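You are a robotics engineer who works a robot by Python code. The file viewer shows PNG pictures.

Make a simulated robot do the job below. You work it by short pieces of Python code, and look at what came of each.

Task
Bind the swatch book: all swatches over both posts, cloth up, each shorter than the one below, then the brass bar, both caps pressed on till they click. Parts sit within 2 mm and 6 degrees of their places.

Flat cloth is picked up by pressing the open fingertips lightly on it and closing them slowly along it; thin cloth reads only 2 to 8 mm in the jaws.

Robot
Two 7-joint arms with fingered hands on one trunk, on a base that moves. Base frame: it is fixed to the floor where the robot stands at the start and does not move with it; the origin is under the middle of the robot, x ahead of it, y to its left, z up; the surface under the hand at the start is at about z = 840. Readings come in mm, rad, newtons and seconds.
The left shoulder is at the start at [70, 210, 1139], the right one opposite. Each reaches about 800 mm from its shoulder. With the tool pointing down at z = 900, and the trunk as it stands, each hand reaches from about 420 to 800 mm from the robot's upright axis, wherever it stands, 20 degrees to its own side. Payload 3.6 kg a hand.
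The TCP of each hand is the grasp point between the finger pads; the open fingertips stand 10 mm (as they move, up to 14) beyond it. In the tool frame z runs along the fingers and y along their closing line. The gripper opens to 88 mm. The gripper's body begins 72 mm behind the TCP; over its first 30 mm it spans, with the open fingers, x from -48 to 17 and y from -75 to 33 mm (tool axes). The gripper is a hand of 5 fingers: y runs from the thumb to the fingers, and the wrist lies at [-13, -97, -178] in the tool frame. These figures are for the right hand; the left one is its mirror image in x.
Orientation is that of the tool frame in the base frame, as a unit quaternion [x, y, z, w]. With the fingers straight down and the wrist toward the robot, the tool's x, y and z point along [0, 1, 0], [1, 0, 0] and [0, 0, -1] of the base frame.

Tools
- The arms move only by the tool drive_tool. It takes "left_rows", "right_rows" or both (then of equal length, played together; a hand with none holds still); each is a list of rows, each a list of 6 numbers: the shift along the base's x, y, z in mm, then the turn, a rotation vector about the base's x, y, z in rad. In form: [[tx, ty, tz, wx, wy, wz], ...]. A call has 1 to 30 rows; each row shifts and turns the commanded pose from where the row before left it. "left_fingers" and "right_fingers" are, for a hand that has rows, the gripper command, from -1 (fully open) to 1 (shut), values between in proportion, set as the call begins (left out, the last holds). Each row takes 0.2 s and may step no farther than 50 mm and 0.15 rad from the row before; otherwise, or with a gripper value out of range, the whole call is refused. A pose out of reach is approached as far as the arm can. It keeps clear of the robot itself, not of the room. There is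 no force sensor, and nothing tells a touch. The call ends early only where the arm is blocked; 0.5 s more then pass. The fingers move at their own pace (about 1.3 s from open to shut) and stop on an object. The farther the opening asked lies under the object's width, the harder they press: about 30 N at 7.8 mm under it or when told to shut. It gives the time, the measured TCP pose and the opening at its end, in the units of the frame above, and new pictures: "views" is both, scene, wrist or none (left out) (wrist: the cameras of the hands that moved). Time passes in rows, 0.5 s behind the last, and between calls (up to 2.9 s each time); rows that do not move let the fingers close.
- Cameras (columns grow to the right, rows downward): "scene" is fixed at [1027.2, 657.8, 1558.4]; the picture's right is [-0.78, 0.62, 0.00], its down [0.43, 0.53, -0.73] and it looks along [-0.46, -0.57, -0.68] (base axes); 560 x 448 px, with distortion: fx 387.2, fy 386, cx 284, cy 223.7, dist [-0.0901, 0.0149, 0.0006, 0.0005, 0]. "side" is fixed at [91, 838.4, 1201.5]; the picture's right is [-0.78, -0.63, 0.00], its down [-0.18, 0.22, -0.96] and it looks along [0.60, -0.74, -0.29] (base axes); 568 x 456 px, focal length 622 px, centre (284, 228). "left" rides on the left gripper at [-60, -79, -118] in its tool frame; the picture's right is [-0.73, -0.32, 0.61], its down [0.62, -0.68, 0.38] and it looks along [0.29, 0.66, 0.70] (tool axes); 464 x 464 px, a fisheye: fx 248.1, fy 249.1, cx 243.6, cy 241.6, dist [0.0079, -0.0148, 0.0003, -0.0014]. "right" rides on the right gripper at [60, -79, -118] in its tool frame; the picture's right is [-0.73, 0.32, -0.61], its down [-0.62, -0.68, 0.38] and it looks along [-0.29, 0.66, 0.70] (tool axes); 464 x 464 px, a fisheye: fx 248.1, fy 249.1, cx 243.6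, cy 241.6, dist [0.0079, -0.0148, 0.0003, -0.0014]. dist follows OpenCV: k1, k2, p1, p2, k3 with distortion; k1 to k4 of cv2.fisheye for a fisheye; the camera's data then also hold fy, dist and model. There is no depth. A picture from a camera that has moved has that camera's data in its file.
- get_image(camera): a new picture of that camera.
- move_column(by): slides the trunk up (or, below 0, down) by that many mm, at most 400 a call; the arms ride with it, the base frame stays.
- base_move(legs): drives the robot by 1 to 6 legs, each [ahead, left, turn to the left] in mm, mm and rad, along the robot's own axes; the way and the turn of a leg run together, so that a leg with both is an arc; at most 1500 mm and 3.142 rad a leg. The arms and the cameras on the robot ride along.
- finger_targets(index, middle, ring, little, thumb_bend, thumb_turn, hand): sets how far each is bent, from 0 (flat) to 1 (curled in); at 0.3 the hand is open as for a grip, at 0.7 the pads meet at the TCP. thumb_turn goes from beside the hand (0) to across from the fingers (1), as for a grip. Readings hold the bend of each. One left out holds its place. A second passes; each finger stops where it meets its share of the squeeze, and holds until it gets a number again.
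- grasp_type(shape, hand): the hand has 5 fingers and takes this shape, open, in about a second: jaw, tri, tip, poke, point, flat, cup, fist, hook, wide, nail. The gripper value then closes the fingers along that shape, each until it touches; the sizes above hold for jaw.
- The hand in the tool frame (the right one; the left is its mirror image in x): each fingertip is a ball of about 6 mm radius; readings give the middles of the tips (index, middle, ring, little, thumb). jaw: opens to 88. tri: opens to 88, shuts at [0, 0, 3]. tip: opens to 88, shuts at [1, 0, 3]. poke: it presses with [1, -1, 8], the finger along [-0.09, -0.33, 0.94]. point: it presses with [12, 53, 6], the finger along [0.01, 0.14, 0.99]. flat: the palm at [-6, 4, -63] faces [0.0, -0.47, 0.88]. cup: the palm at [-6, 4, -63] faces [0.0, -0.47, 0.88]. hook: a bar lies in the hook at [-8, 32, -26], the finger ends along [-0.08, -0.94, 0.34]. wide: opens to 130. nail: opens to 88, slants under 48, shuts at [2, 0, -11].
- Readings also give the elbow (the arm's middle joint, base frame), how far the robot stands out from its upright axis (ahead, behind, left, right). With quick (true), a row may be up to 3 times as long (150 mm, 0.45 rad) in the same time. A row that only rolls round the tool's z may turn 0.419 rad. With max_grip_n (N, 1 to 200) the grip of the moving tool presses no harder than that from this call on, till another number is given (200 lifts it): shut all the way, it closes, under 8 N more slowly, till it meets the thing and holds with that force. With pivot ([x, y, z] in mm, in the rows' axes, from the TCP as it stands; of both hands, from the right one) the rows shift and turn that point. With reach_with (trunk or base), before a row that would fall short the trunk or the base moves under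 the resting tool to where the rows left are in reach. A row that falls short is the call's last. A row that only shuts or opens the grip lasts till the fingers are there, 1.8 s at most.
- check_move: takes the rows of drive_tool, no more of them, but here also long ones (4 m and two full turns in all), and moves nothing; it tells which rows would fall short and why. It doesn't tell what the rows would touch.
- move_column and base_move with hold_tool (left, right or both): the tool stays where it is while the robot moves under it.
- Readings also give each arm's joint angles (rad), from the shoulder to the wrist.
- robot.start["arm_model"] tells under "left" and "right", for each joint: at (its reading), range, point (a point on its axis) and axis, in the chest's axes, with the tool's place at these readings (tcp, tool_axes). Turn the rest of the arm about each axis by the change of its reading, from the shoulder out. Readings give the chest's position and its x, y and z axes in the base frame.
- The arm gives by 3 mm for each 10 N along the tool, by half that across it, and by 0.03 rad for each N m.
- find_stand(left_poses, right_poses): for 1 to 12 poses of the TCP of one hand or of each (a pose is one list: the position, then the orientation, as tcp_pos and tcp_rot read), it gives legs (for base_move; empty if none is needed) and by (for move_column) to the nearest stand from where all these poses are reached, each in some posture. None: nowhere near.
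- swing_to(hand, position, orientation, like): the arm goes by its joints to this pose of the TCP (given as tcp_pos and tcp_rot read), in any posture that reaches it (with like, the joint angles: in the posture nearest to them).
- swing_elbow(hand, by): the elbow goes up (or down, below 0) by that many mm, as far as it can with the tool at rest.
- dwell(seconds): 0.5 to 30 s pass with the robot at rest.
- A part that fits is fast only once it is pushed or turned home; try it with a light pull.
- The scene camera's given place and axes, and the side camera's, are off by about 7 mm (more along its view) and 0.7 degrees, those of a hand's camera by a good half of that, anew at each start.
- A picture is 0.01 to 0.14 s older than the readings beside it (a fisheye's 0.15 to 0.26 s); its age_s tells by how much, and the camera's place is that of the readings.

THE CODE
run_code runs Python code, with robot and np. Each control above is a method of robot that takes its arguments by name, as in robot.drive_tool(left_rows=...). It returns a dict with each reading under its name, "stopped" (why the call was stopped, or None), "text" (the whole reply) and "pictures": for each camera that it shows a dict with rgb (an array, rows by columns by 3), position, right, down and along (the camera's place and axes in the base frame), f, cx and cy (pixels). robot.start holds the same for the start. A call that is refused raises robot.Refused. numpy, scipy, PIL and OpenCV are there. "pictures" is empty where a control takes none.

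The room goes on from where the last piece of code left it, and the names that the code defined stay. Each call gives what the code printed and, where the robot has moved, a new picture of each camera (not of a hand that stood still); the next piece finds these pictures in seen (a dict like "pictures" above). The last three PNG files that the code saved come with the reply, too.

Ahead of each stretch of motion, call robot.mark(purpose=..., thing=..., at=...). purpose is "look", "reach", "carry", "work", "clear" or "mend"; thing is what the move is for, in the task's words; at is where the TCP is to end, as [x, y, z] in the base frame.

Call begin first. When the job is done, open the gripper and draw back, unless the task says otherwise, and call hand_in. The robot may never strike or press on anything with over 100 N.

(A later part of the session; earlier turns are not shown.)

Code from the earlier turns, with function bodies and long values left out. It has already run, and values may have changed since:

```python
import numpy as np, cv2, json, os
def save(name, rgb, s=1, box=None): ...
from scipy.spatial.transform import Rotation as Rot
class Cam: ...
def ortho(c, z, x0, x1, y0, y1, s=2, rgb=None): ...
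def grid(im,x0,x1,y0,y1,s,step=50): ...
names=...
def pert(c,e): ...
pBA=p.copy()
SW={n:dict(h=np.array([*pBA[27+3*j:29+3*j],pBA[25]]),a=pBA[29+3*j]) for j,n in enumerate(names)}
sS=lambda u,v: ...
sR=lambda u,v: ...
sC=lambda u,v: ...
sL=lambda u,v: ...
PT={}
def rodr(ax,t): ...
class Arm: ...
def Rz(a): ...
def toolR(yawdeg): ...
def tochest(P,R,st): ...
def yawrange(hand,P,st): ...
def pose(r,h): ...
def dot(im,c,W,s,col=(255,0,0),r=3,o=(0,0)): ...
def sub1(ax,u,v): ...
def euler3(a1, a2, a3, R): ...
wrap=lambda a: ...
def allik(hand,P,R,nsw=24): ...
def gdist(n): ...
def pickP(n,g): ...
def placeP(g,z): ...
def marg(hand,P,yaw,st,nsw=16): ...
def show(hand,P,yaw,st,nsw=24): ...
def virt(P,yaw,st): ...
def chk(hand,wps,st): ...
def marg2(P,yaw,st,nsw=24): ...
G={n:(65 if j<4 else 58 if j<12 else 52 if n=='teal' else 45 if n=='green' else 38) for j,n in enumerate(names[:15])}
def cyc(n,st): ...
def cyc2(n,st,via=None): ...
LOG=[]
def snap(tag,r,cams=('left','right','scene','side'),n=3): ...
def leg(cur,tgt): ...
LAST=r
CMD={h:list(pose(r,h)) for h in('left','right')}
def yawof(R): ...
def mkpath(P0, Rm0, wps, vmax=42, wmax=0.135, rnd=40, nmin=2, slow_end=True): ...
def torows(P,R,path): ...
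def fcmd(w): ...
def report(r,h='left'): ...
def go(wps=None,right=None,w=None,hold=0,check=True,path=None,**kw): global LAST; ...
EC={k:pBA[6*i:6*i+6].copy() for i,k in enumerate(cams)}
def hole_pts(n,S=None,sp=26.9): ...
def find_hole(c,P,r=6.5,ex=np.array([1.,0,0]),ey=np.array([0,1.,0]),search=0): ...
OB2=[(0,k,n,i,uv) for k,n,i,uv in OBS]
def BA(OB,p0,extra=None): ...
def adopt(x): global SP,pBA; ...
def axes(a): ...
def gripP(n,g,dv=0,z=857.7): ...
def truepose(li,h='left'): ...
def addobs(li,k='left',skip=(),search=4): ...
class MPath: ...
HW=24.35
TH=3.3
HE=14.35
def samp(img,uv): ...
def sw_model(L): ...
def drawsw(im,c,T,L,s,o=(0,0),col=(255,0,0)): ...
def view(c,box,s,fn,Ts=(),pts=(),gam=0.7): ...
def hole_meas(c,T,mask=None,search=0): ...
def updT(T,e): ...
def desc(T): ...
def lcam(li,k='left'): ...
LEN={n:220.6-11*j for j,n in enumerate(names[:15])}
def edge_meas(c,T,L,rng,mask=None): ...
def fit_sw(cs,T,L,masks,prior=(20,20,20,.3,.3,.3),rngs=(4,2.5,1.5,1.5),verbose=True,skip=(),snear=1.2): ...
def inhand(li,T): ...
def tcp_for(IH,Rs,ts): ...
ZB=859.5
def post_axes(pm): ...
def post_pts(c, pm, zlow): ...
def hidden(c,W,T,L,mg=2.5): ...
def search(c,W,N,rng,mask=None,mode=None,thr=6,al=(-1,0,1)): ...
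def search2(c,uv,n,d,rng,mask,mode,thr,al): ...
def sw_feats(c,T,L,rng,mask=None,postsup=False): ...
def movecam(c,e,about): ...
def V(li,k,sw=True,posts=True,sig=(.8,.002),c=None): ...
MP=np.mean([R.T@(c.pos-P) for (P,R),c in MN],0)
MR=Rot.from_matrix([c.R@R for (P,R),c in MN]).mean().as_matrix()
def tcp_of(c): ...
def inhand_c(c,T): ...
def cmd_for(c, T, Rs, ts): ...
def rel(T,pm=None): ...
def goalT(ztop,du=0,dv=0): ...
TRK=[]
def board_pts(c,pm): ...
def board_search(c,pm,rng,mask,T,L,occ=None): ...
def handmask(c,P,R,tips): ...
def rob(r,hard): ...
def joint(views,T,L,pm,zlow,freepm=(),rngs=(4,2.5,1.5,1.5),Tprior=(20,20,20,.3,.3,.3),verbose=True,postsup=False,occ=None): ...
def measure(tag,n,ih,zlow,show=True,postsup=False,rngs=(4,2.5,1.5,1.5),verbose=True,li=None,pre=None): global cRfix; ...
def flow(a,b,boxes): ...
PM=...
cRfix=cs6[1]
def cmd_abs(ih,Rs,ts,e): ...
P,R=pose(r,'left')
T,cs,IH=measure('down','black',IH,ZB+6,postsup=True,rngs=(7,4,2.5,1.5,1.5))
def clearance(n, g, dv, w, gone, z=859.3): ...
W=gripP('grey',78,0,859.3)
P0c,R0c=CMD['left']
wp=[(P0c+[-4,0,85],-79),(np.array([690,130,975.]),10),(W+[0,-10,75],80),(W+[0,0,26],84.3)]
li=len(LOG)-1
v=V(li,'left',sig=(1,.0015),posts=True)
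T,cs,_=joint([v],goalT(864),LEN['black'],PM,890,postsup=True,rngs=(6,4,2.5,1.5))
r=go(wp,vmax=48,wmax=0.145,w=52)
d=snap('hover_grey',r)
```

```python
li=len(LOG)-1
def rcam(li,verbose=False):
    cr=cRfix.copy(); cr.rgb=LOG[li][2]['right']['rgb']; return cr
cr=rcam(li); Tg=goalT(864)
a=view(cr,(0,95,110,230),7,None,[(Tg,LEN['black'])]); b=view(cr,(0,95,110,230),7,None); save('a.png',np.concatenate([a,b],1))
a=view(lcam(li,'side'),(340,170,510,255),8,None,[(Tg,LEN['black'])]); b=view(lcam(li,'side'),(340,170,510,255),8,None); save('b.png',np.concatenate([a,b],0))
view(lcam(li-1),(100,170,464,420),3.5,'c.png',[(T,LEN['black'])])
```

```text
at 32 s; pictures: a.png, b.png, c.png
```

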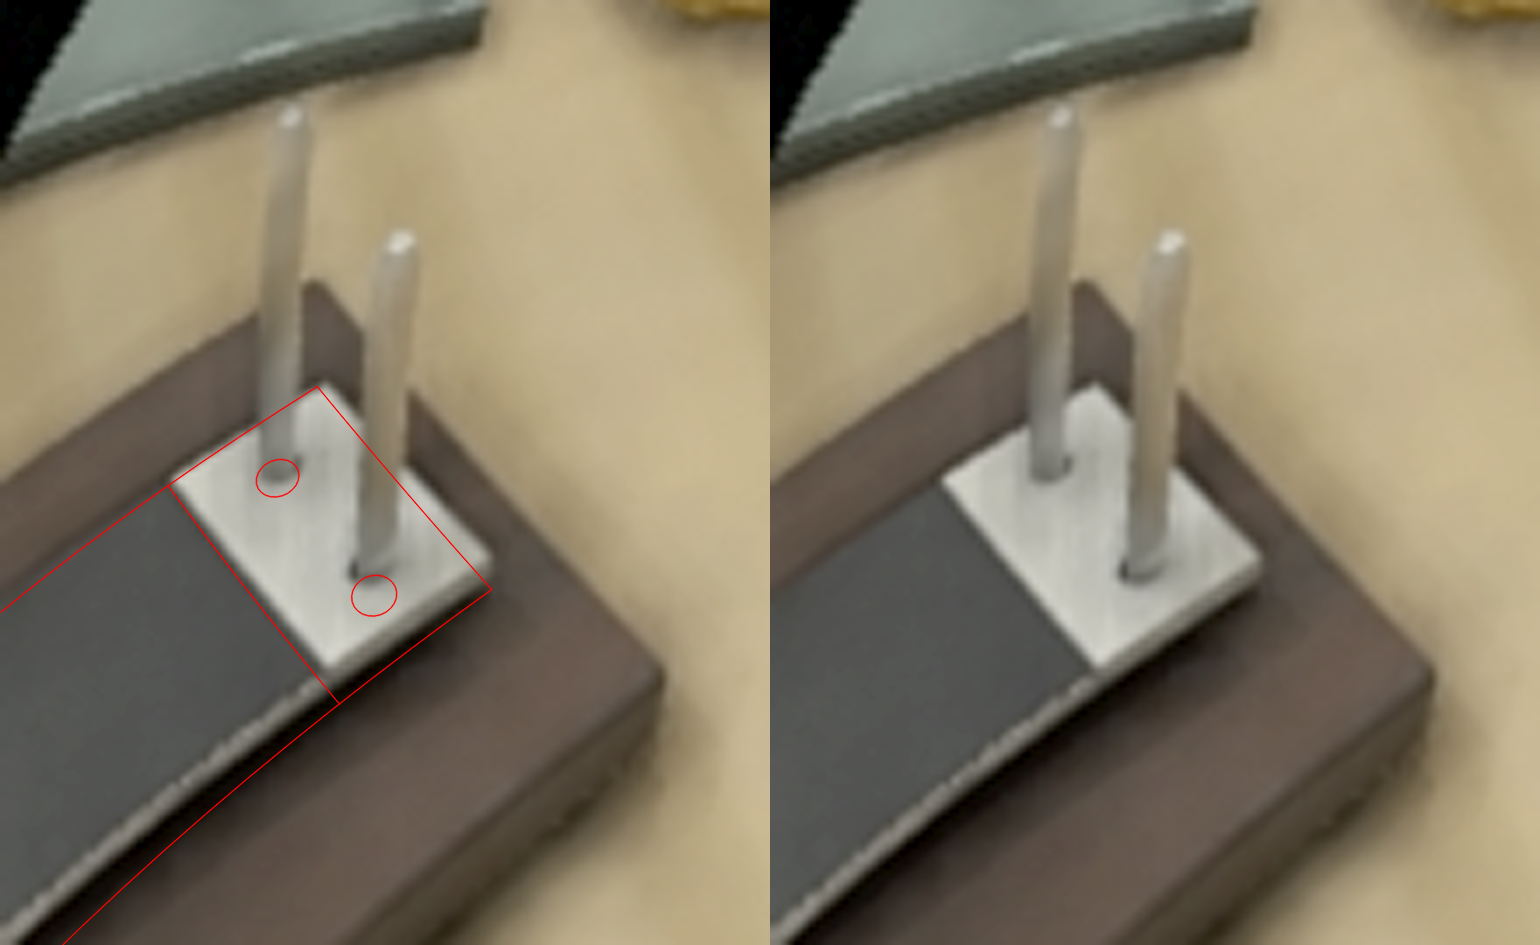

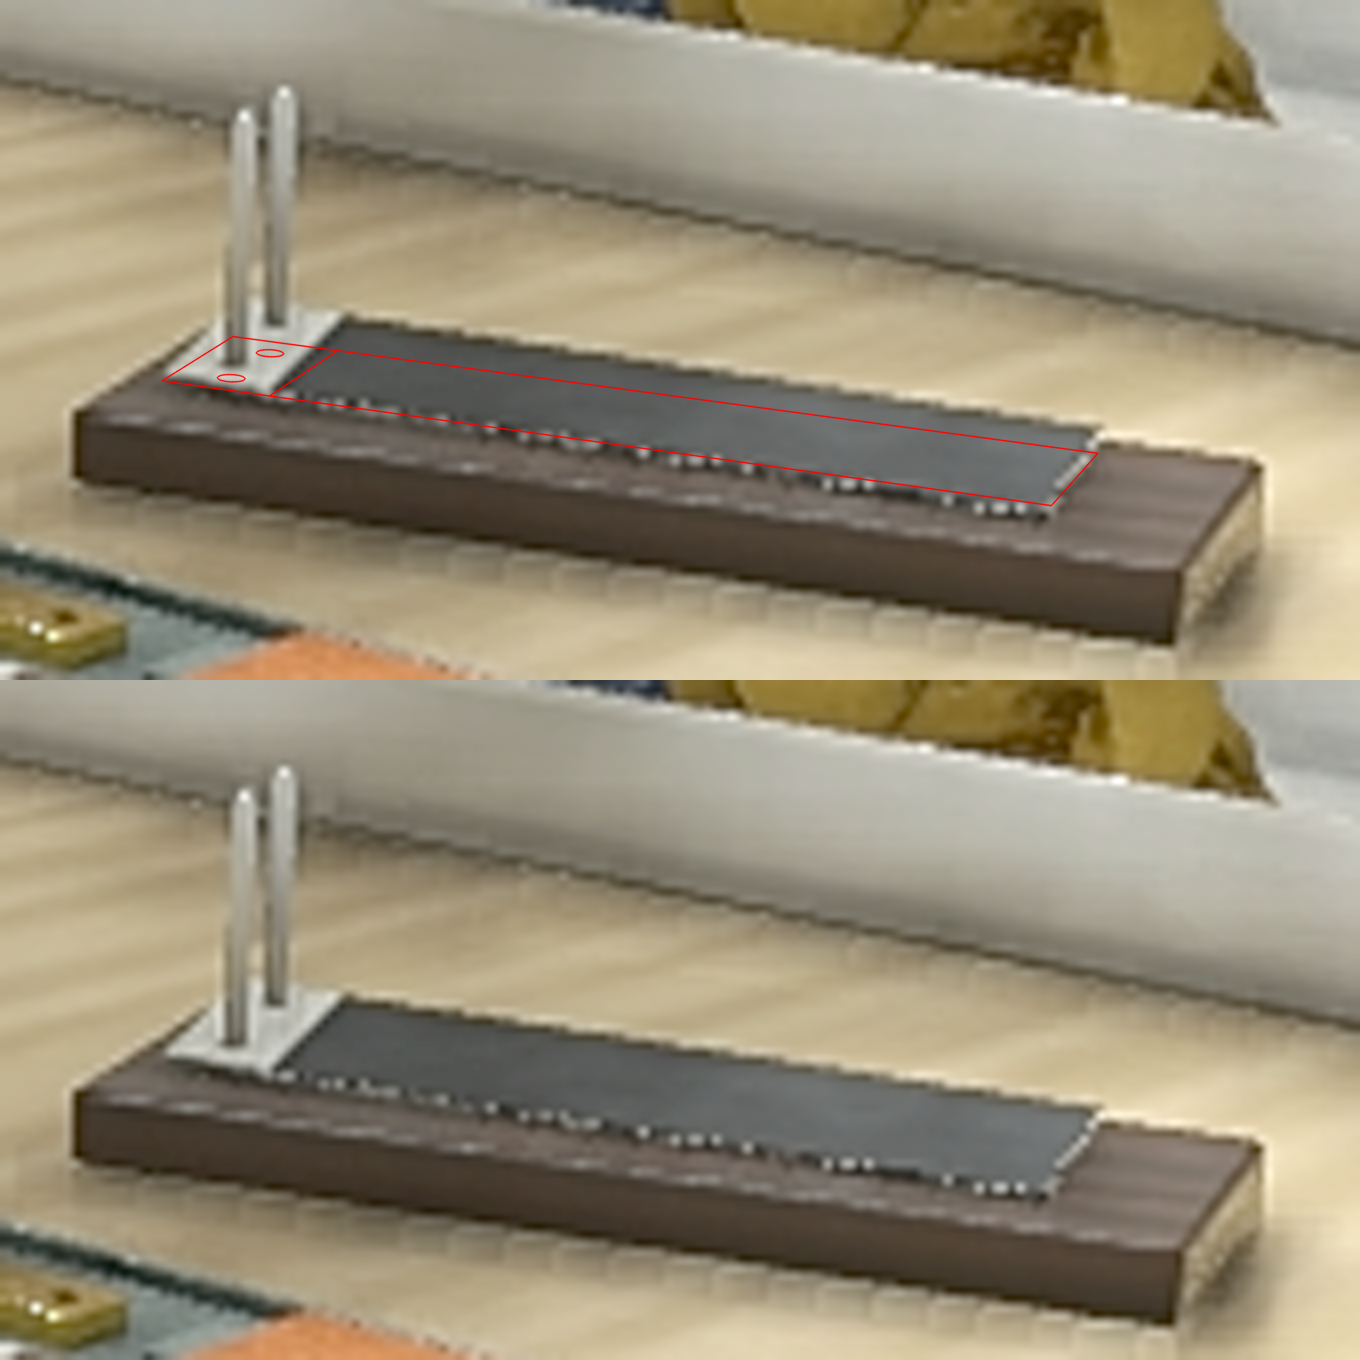

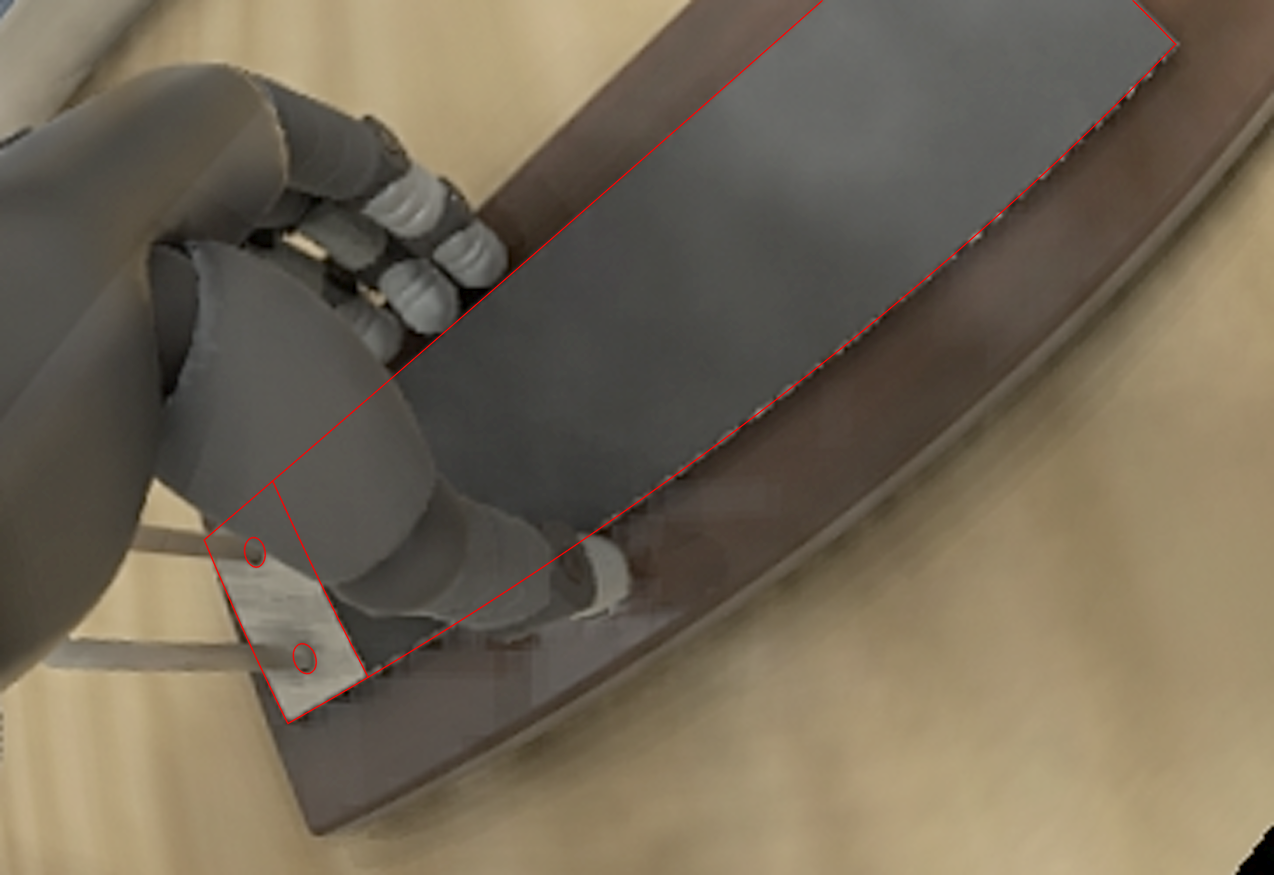

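```python
GONE=['black']
addobs(li,skip=GONE); x,sg,camof=BA(OB2,pBA)
ECold={k:v.copy() for k,v in EC.items()}
print({n:(x[27+3*j:29+3*j]-pBA[27+3*j:29+3*j]).round(1).tolist() for j,n in enumerate(names)}, x[25]-pBA[25])
def mount(e):
    cs_=[(pose(LOG[i][1],'left'),pert(Cam(LOG[i][2]['left']),e)) for i in range(len(LOG))]
    return np.mean([R.T@(c.pos-P) for (P,R),c in cs_],0),Rot.from_matrix([c.R@R for (P,R),c in cs_]).mean().as_matrix()
print('mount old',MP,'old e, all pics',mount(EC['left'])[0],'new',mount(x[12:18])[0],np.degrees(Rot.from_matrix(mount(x[12:18])[1]@MR.T).as_rotvec()))
def locate(li,n,verbose=True):
    c=lcam(li); T=(Rz(SW[n]['a']),SW[n]['h'])
    v=V(li,'left',sig=None,posts=False); v['board']=False
    T,_,_=joint([v],T,LEN[n],PM,0,Tprior=(5,5,3,.003,.003,.05),rngs=(5,3,2,1.5),verbose=verbose); return c,T
for n in ['grey','purple','tan','blue','green']:
    c,T=locate(li,n,False); print(n,desc(T),(T[1]-SW[n]['h']).round(2))
print(tcp_of(c)[0],LAST['left_tcp_pos'],CMD['left'][0])
```

```text
hover_grey [('grey', 1, [-1.9, -0.4]), ('tan', 0, [-1.8, -0.7]), ('tan', 1, [-1.8, -0.7]), ('cream', 1, [-2.0, 0.0]), ('purple', 0, [-1.6, -0.4]), ('purple', 1, [-1.7, -0.3]), ('blue', 0, [-1.4, -0.7]), ('green', 0, [-1.6, -0.7]), ('green', 1, [-2.0, -0.7])]
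rms px 0.09294054739983224 198
scene [  0.01    2.672 -10.751] [ 0.21  -0.008 -0.039] +- [1.532 1.975 1.92 ]
side [ 2.179 -1.632  2.485] [-0.125  0.31   0.168] +- [1.607 2.264 1.415]
left [ 1.28  -0.539 -2.856] [ 0.379 -0.166  0.178] +- [1.415 0.945 1.623]
right [2.519 4.362 4.829] [ 0.249  0.19  -0.041] +- [1.644 1.223 1.827]
(0, 'left') [-0.912  0.125  0.406] [ 0.231 -0.467  1.325]
(0, 'right') [-0.136 -0.105  0.358] [ 0.307 -0.46  -0.729]
(1, 'left') [ 0.134  0.315 -0.025] [-0.327  0.519  0.758]
(1, 'right') [ 0.136 -0.041 -0.42 ] [-0.022  1.026  0.653]
(2, 'left') [-0.045 -0.331 -2.144] [ 0.402  0.754 -0.893]
(3, 'left') [ 0.515  0.247 -0.173] [-0.499 -0.568  0.015]
(4, 'left') [-0.369 -0.414  1.681] [ 0.394  2.198 -0.613]
(15, 'left') [ 0.321  0.13  -0.108] [0.278 0.401 0.039]
spacing,z,zbar [ 27.125 856.865 854.72 ] [0.054 2.326 2.342]
{'black': [-0.5, -0.2], 'grey': [-0.6, -0.5], 'brown': [-0.4, -0.1], 'tan': [-0.6, -0.5], 'cream': [-0.4, -0.6], 'mustard': [-0.6, -0.1], 'yellow': [-0.7, -0.3], 'orange': [-0.1, -0.1], 'red': [-0.5, -0.4], 'pink': [-0.4, -0.2], 'purple': [-0.8, -0.6], 'blue': [-0.8, -0.3], 'teal': [-0.6, 0.0], 'green': [-0.3, -0.7], 'white': [-0.7, -0.2], 'bar': [-0.4, 0.0]} 0.29284696503930263
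mount old [ -61.028  -81.387 -118.258] old e, all pics [ -61.011  -82.117 -118.108] new [ -61.545  -81.775 -117.931] [ 0.077  0.014 -0.003]
grey holes [637.4  347.99 856.96] yaw 174.47 pitch(head up) 0.16 roll(left up) 0.44 [-1.39 -0.77  0.39]
purple holes [744.09 401.76 856.62] yaw 174.16 pitch(head up) -0.07 roll(left up) 0.19 [-1.56 -0.34  0.05]
tan holes [677.75 278.69 855.51] yaw -5.54 pitch(head up) -0.17 roll(left up) -0.02 [-2.5  -0.5  -1.06]
blue holes [805.38 261.46 856.15] yaw -5.53 pitch(head up) -0.16 roll(left up) -0.08 [-1.38 -0.63 -0.42]
green holes [523.68 360.28 855.11] yaw 174.42 pitch(head up) 0.13 roll(left up) 0.09 [-4.09  0.6  -1.46]
[717.438 342.488 884.302] [718.2, 343.2, 885.2] [716.44  341.427 885.3  ]
at 32 s; pictures: none, as the robot has not moved
```

```python
def descend(n,g,dv=0,dz=2.6,li=None):
    li=len(LOG)-1 if li is None else li
    c,T=locate(li,n,False); P,R=tcp_of(c); a=np.arctan2(T[0][1,0],T[0][0,0]); ex,ey=axes(a)
    zt=.5*T[1][2]+.5*(SW[n]['h'][2]+(tcp_of(c)[0][2]-.5*(P[2]+LOG[li][1]['left_tcp_pos'][2])))
    W=T[1]-g*ex+dv*ey; W[2]=zt+dz
    yaw=(np.degrees(a)-90+180)%360-180
    Pc=CMD['left'][0]+(W-P); Rc=toolR(yaw)@R.T@CMD['left'][1]
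    print(n,desc(T),'move',(W-P).round(2),'turn',np.degrees(Rot.from_matrix(toolR(yaw)@R.T).as_rotvec()).round(2))
    P0c=CMD['left'][0]; h=P0c[2]-Pc[2]
    return go(path=[(Pc+[0,0,h*f],Rc) for f in (.72,.42,.17,0)])
def inhand_now(tag,n,ih0,rngs=(6,4,2.5,1.5,1.5),fn='a.png'):
    snap(tag,LAST,('left','side')); li=len(LOG)-1; c=lcam(li); P,R=tcp_of(c); v=V(li,'left',sig=None,posts=False); v['board']=False
    T,_,_=joint([v],(R@ih0[0],P+R@ih0[1]),LEN[n],PM,0,rngs=rngs,verbose=False); ih=inhand_c(c,T)
    g=ih[1][0]; print(tag,'inhand',ih[1].round(2),'yaw,pitch,roll',np.degrees([ih[0][1,0],ih[0][2,0],ih[0][2,1]]).round(2),'at grip y,z',(ih[1]-g*ih[0][:,0])[1:].round(2),'tips',LAST['left_fingertips'],LAST['left_gripper_width'])
    if fn: view(c,(140,120,450,400),3.5,fn,[(T,LEN[n])])
    return ih
ih_nom=lambda g,dv=0,z=2.6:(np.diag([1.,-1,-1]),np.array([g,dv,z]))
r=descend('grey',78,0.8)
IH=inhand_now('at_grey','grey',ih_nom(78,0.8),fn='a.png')
r=go([],w=42,hold=1,check=False,max_grip_n=5)
IH=inhand_now('grip_grey','grey',IH,fn='b.png')
```

```text
grey holes [637.4  347.99 856.96] yaw 174.47 pitch(head up) 0.16 roll(left up) 0.44 move [ -2.48  -2.81 -25.16] turn [-0.05  0.23  0.24]
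t=33.4 left pos [713.1 338.  859.8] cmd [713.96 338.62 860.14] yaw 84.50/84.54 zaxis [-0.004  0.   ] w 51.4 stopped None
at_grey inhand [76.59  2.39  3.25] yaw,pitch,roll [-0.07  0.24 -0.78] at grip y,z [2.47 2.94] tips [[-6.0, 32.6, 2.8], [9.1, 31.3, 3.1], [22.1, 33.1, -0.6], [36.0, 30.7, -9.5], [0.4, -33.4, 2.3]] 51.4
t=34.6 left pos [712.7 339.  860. ] cmd [713.96 338.62 860.14] yaw 84.50/84.54 zaxis [-0.004  0.   ] w 43.7 stopped None
grip_grey inhand [74.07 -2.44  1.99] yaw,pitch,roll [-1.61  0.16 -1.93] at grip y,z [-0.35  1.78] tips [[-5.0, 28.1, 3.5], [8.3, 28.0, 3.7], [22.9, 27.1, 0.2], [35.6, 24.0, -9.7], [0.2, -29.4, 3.1]] 43.7
at 35 s; pictures: scene, left, side, a.png, b.png
```

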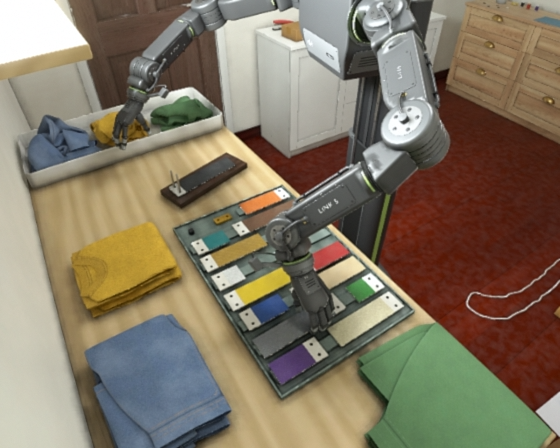

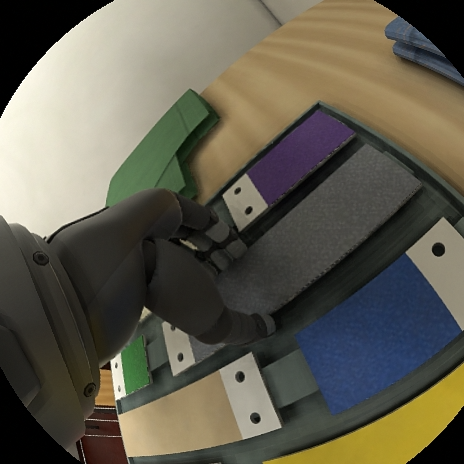

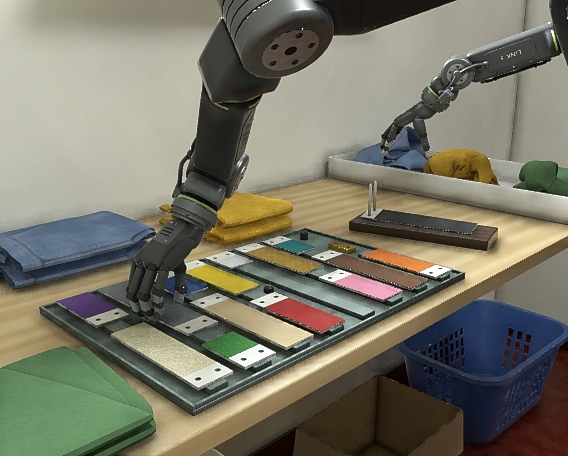

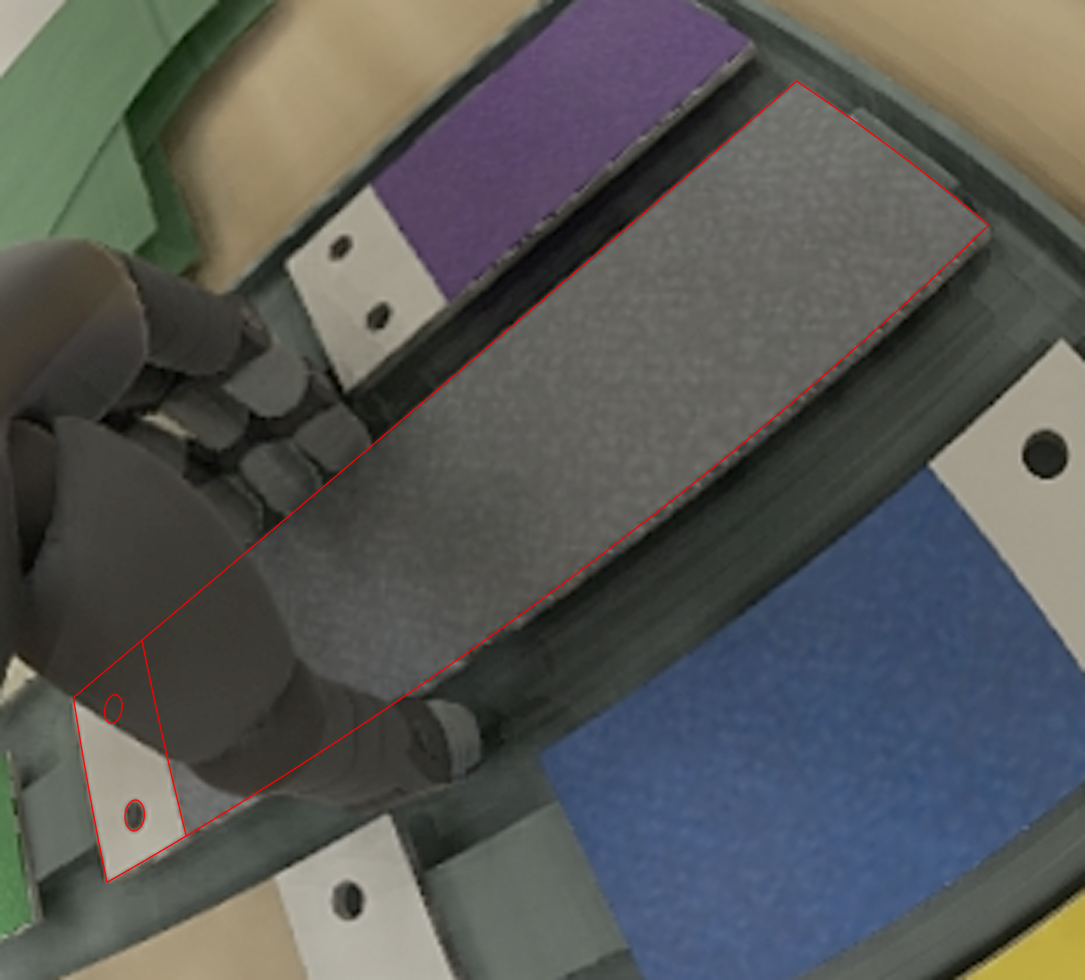

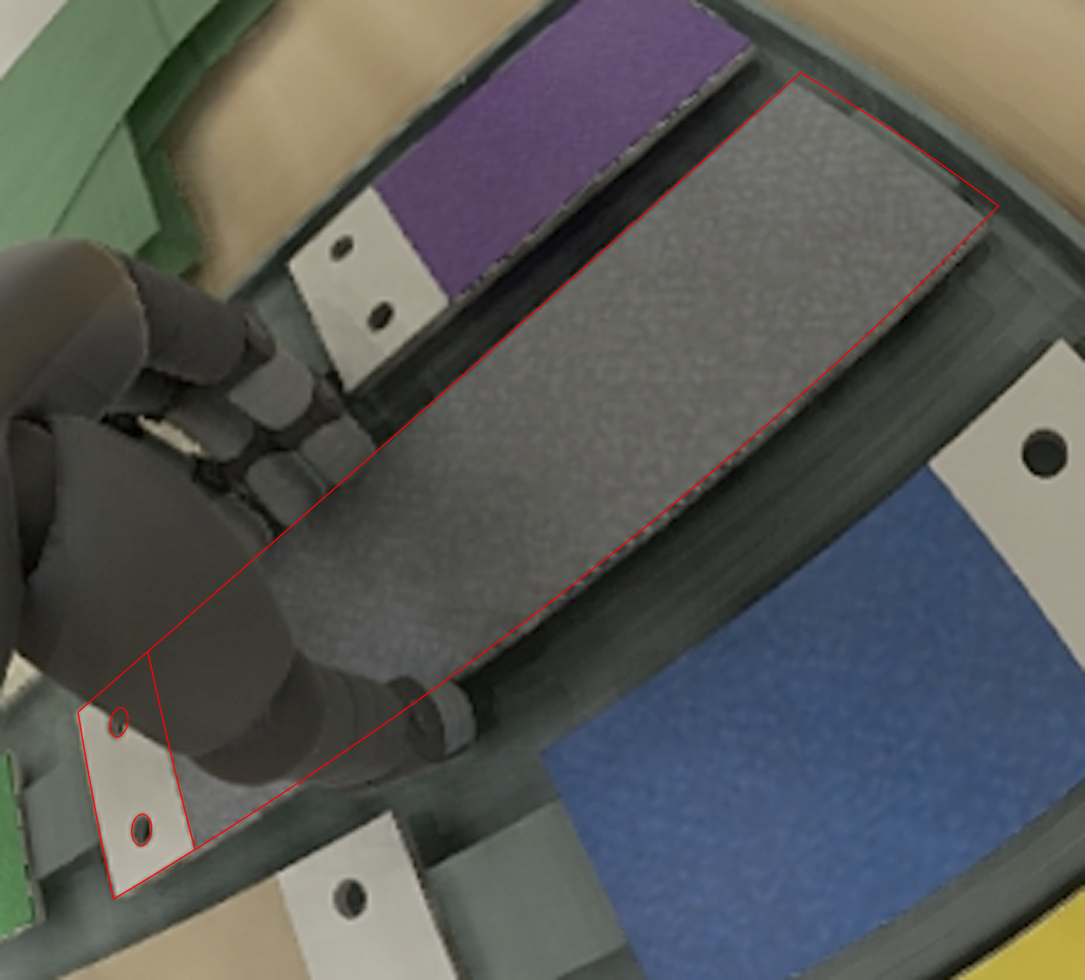

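```python
ED=np.array([0.6,-0.3,0.5,0.5,0.,-0.5])
def carry(n,ih,via=None,lift=70,dz=21):
    Pg,Rg=cmd_abs(ih,*goalT(PM['zt']+dz),ED); P0c,R0c=CMD['left']
    robot.mark(purpose='carry',thing=n+' swatch onto the posts',at=[float(Pg[0]),float(Pg[1]),float(866+TH*names.index(n))])
    wp=[(P0c+[0,0,lift],R0c)]+(via or [])+[(Pg+[0,12,26],Rg),(Pg,Rg)]
    return go(wp,vmax=46,wmax=0.14,rnd=35)
def measure(tag,n,ih,show=True,postsup=False,rngs=(5,3,2,1.5),verbose=False,li=None,high=None,fn='a.png'):
    global cRfix
    if li is None: snap(tag,LAST,('left','right','side')); li=len(LOG)-1
    d=LOG[li][2]; c=lcam(li); P,R=tcp_of(c); T=(R@ih[0],P+R@ih[1]); zlow=PM['zb']+TH*names.index(n)+14
    if high is None: high=rel(T)[2]>13
    vl=V(li,'left',sig=None,posts=False); vl['board']=False
    T,_,_=joint([vl],T,LEN[n],PM,zlow,postsup=postsup,rngs=(7,4,2.5),verbose=False)
    cr=cRfix.copy(); cr.rgb=d['right']['rgb']; vr=V(li,'right',c=cr,sig=(.4,.0005) if high else (.1,.0002),posts=high); vr['mask']=handmask(cr,P,R,LOG[li][1]['left_fingertips']); vr['pmg']=3; vr['board']=False
    T,cs,_=joint([V(li,'left',sig=(1,.0015),posts=False),vr],T,LEN[n],PM,zlow,postsup=postsup,rngs=rngs,verbose=verbose)
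    if high: cRfix=cs[1]
    P,R=tcp_of(cs[0]); e=np.r_[P-CMD['left'][0],Rot.from_matrix(R@CMD['left'][1].T).as_rotvec()*1e3]; ih=inhand_c(cs[0],T)
    TRK.append((tag,CMD['left'][0].copy(),e))
    print(tag,'rel [du dv dz yaw pitch roll]',rel(T).round(2),'| track',e.round(2),'| inhand',ih[1].round(2),np.degrees([ih[0][1,0],ih[0][2,0],ih[0][2,1]]).round(2))
    if show:
        u=cs[0].proj(T[1]).astype(int); b=(u[0]-45,u[1]-45,u[0]+55,u[1]+45); u=cs[1].proj(T[1]).astype(int); b_=(0,u[1]-35,100,u[1]+55)
        tips=[A+[0,0,PM['zt']] for A in post_axes(PM)]
        save(fn,np.concatenate([view(cs[0],b,6,None,[(T,LEN[n])],tips),view(cs[1],b_,6,None,[(T,LEN[n])],tips)],1))
    return T,cs,ih
IH=(Rot.from_rotvec([0,0,-0.028]).as_matrix()@np.diag([1.,-1,-1]),np.array([76.3,-2.3,2.6]))
r=carry('grey',IH,via=[(np.array([690,130,980.]),10)]); print(r['left_fingertips'])
T,cs,IH=measure('high','grey',IH,verbose=True)
```

```text
t=40.7 left pos [ 652.6 -238.6  957.5] cmd [ 651.03 -234.99  956.5 ] yaw -80.94/-81.04 zaxis [-0.002  0.002] w 41.4 stopped None
[[-4.2, 26.3, 2.0], [9.6, 26.9, 3.2], [22.9, 27.1, 0.2], [34.8, 28.9, -10.3], [0.2, -27.8, 3.0]]
  view 0 shift [ 1.19  0.27 -0.45] [-0.3  0.5  0.2] {0: (7, 0.28), 1: (6, 0.51), 2: (8, 0.05), 3: (4, 0.82), 4: (10, -0.01), 6: (35, -0.01)} posts  board (83, 0.05)
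  view 1 shift [-0.01 -0.05 -0.1 ] [-0.  -0.1  0. ] {2: (10, -0.61), 5: (10, 0.51), 7: (1, 0.27)} posts (64, 0.19) board 
  sigma [0.32 0.29 0.38] [0.44 0.22 0.18] {}
high rel [du dv dz yaw pitch roll] [-11.69  -1.4   32.73   2.74  10.73  12.96] | track [ 1.62 -2.99 -0.12  0.63  3.08  0.18] | inhand [64.04 -3.35 -9.94] [ -4.23 -10.83 -12.8 ]
at 41 s; pictures: scene, left, side, a.png
```

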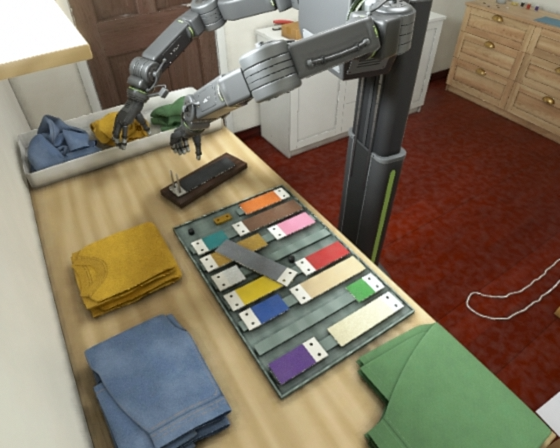

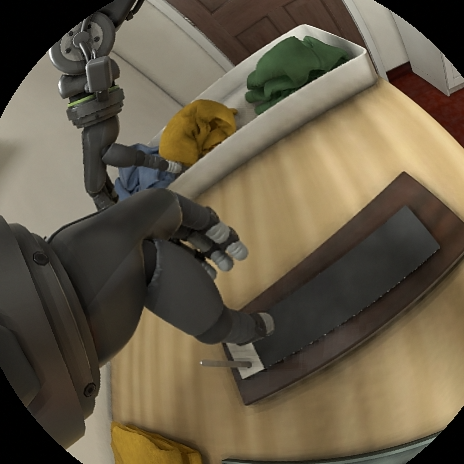

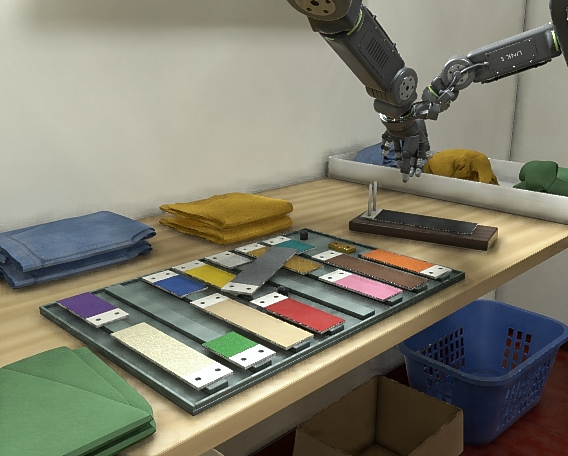

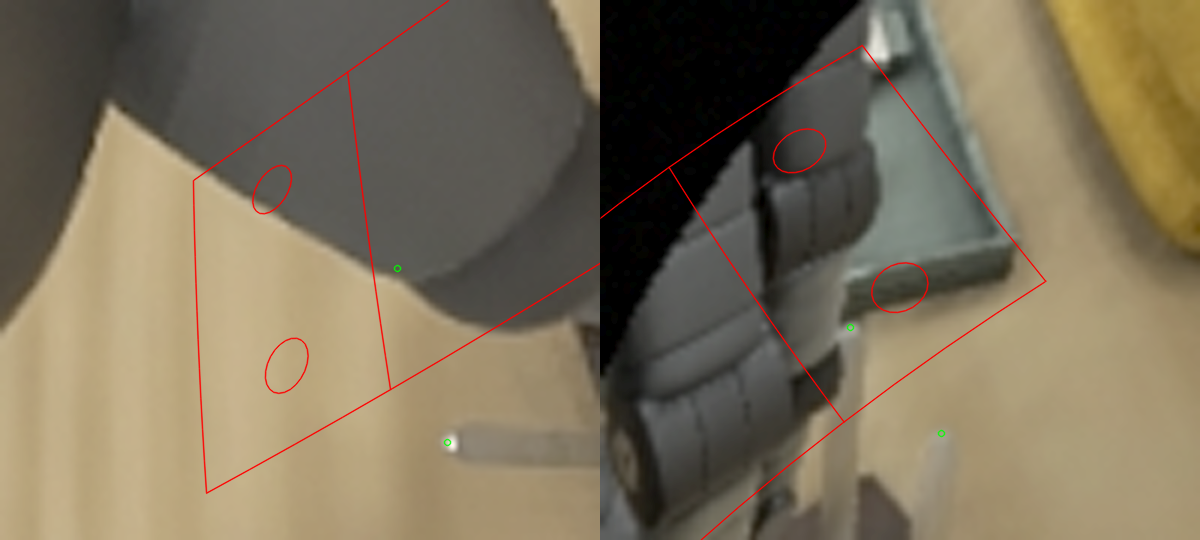

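```python
d=snap('dropped',LAST,n=6); li=len(LOG)-1
csn=lcam(li,'scene'); csd=lcam(li,'side')
view(csn,(180,200,340,330),8,'a.png',gam=.8)
view(csd,(170,220,370,320),7,'b.png',gam=.8)
bx=(560,850,-90,330); im=ortho(csn,856.6,*bx,3.2); save('c.png',grid(im,*bx,3.2))
```

```text
at 41 s; pictures: a.png, b.png, c.png
```

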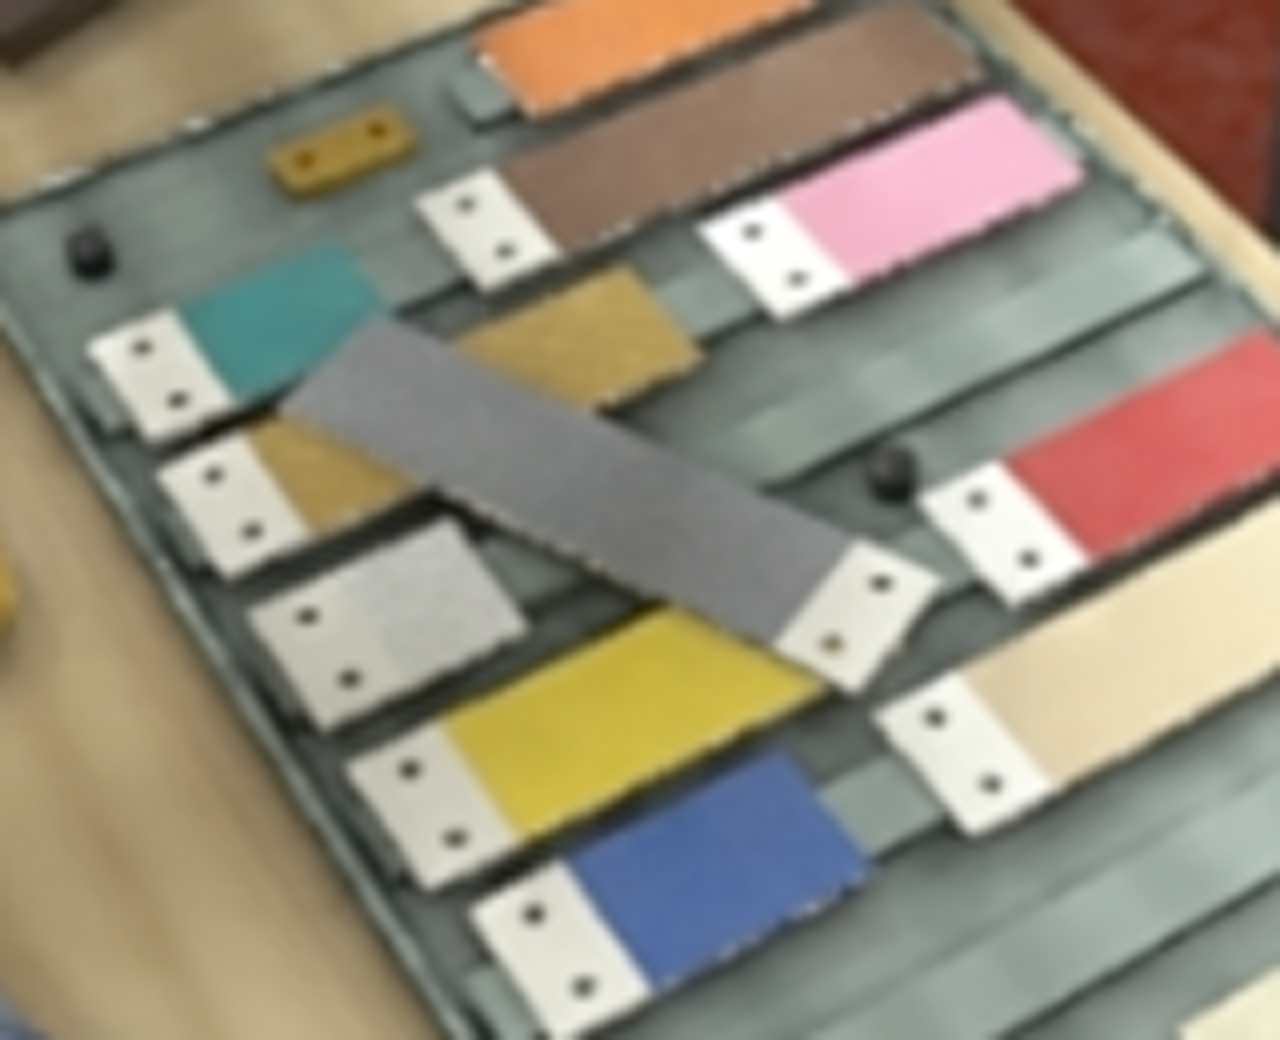

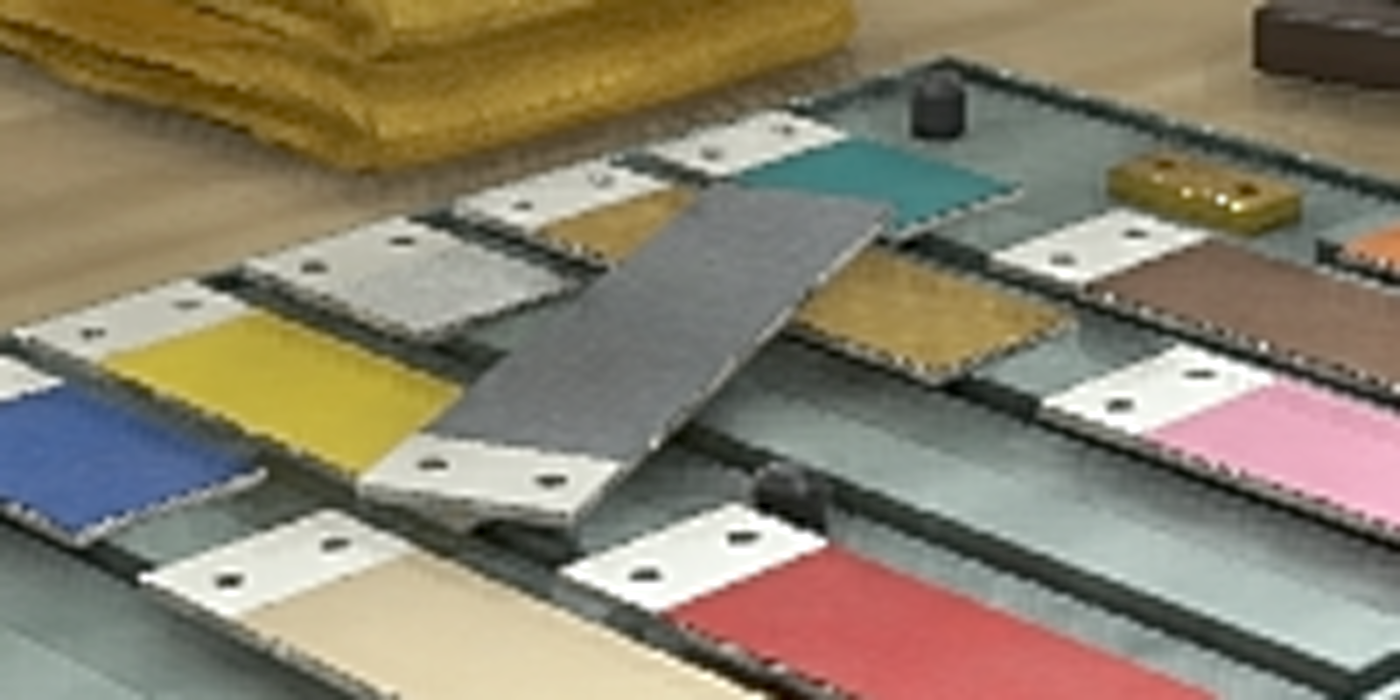

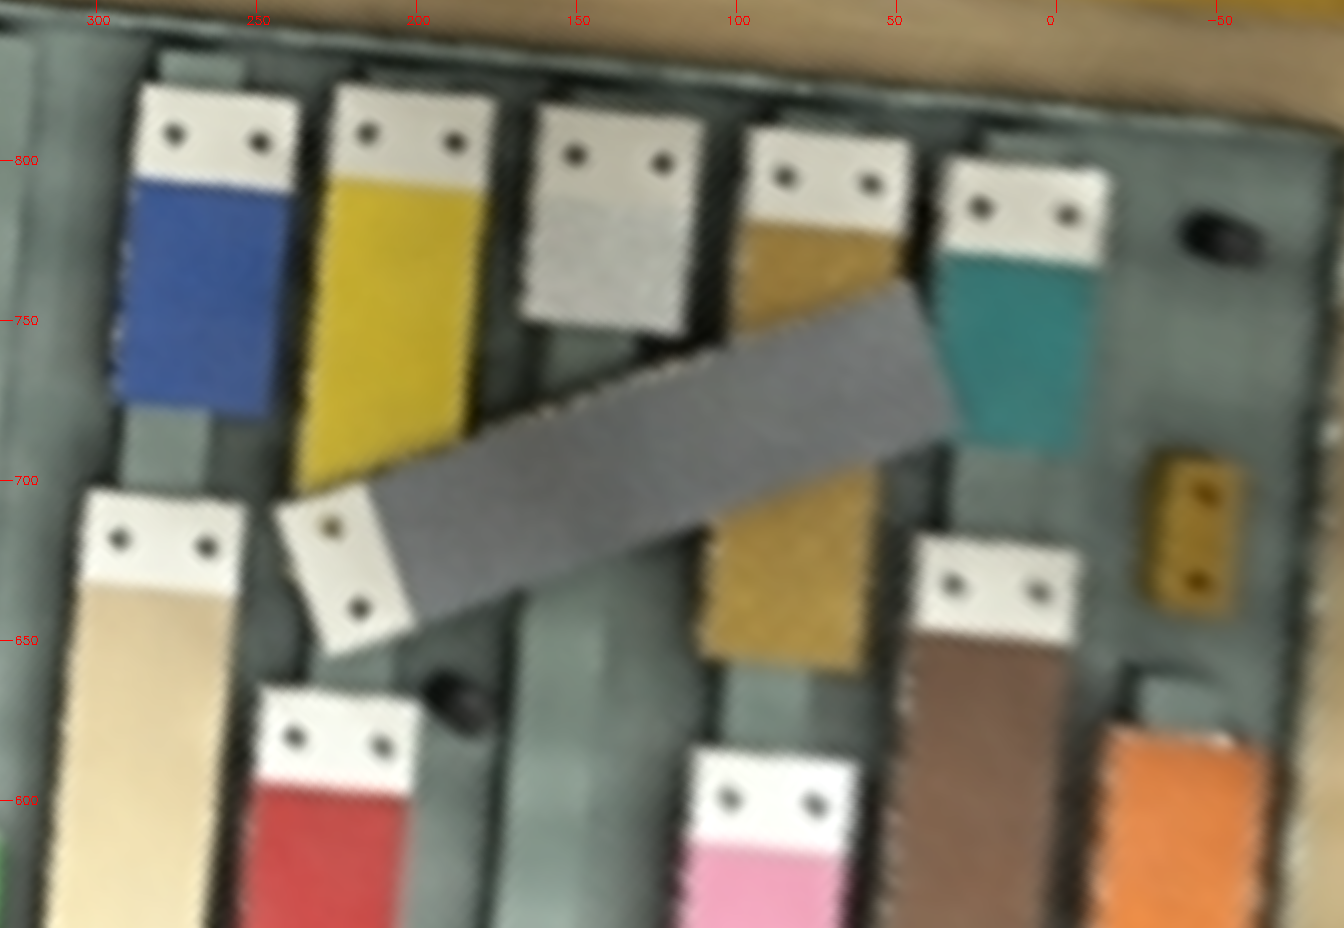

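```python
c=lcam(17); print(LOG[17][0]); P,R=tcp_of(c); v=V(17,'left',sig=None,posts=False); v['board']=False
IHg=(Rot.from_rotvec([0,0,-0.028]).as_matrix()@np.diag([1.,-1,-1]),np.array([76.3,-2.3,2.8]))
T,_,_=joint([v],(R@IHg[0],P+R@IHg[1]),LEN['grey'],PM,0,rngs=(2,1.5,1.5)); ih=inhand_c(c,T); print(ih[1],np.degrees([ih[0][1,0],ih[0][2,0],ih[0][2,1]]))
exb,eyb=axes(PM['a']); O=np.array([PM['x'],PM['y'],0])
W=O-74*exb+10*eyb+[0,0,872.8]; e=np.array([1.5,-1.5,0.8]); yb=np.degrees(PM['a'])-90
robot.mark(purpose='mend',thing='black swatch, wedged on the posts',at=[float(v) for v in W])
r=go([(W-e+[0,0,30],yb),(W-e,yb)],vmax=20,rnd=15)
snap('press_black',r); li=len(LOG)-1
T,cs,_=joint([V(li,'left',sig=(1,.0015),posts=True)],goalT(864),LEN['black'],PM,890,postsup=True,rngs=(6,4,2.5,1.5)); print(rel(T),T[1],tcp_of(cs[0])[0])
view(cs[0],(100,150,464,420),3,'a.png',[(T,LEN['black'])]); view(rcam(li),(0,95,110,230),6,'b.png',[(T,LEN['black'])])
```

```text
grip_grey
  view 0 shift [0. 0. 0.] [0. 0. 0.] {0: (36, 0.39), 1: (41, 0.02), 2: (22, 0.05), 3: (8, -0.23), 4: (22, 0.01), 5: (21, 0.06), 6: (56, -0.04)} posts  board 
  sigma [0.17 0.13 0.16] [0.17 0.14 0.1 ] {}
[76.301 -1.405  3.783] [-1.53   0.298 -0.945]
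t=42.4 left pos [ 650.7 -224.5  875.6] cmd [ 650.57 -223.37  872.  ] yaw -79.56/-79.46 zaxis [-0.004 -0.002] w 41.4 stopped None
  view 0 shift [ 0.98  0.15 -0.71] [-2.6  1.8  2.2] {0: (51, -0.3), 1: (31, 0.03), 2: (12, -0.08), 4: (22, 0.0), 6: (62, 0.26)} posts (13, 0.21) board (78, 0.07)
  sigma [0.48 0.3  0.42] [0.4  0.33 0.22] {}
[ -0.645  -0.815 -67.875  -1.734   0.49    0.588] [ 726.167 -222.086  865.523] [ 651.034 -225.111  875.303]
at 42 s; pictures: scene, left, side, a.png, b.png
```

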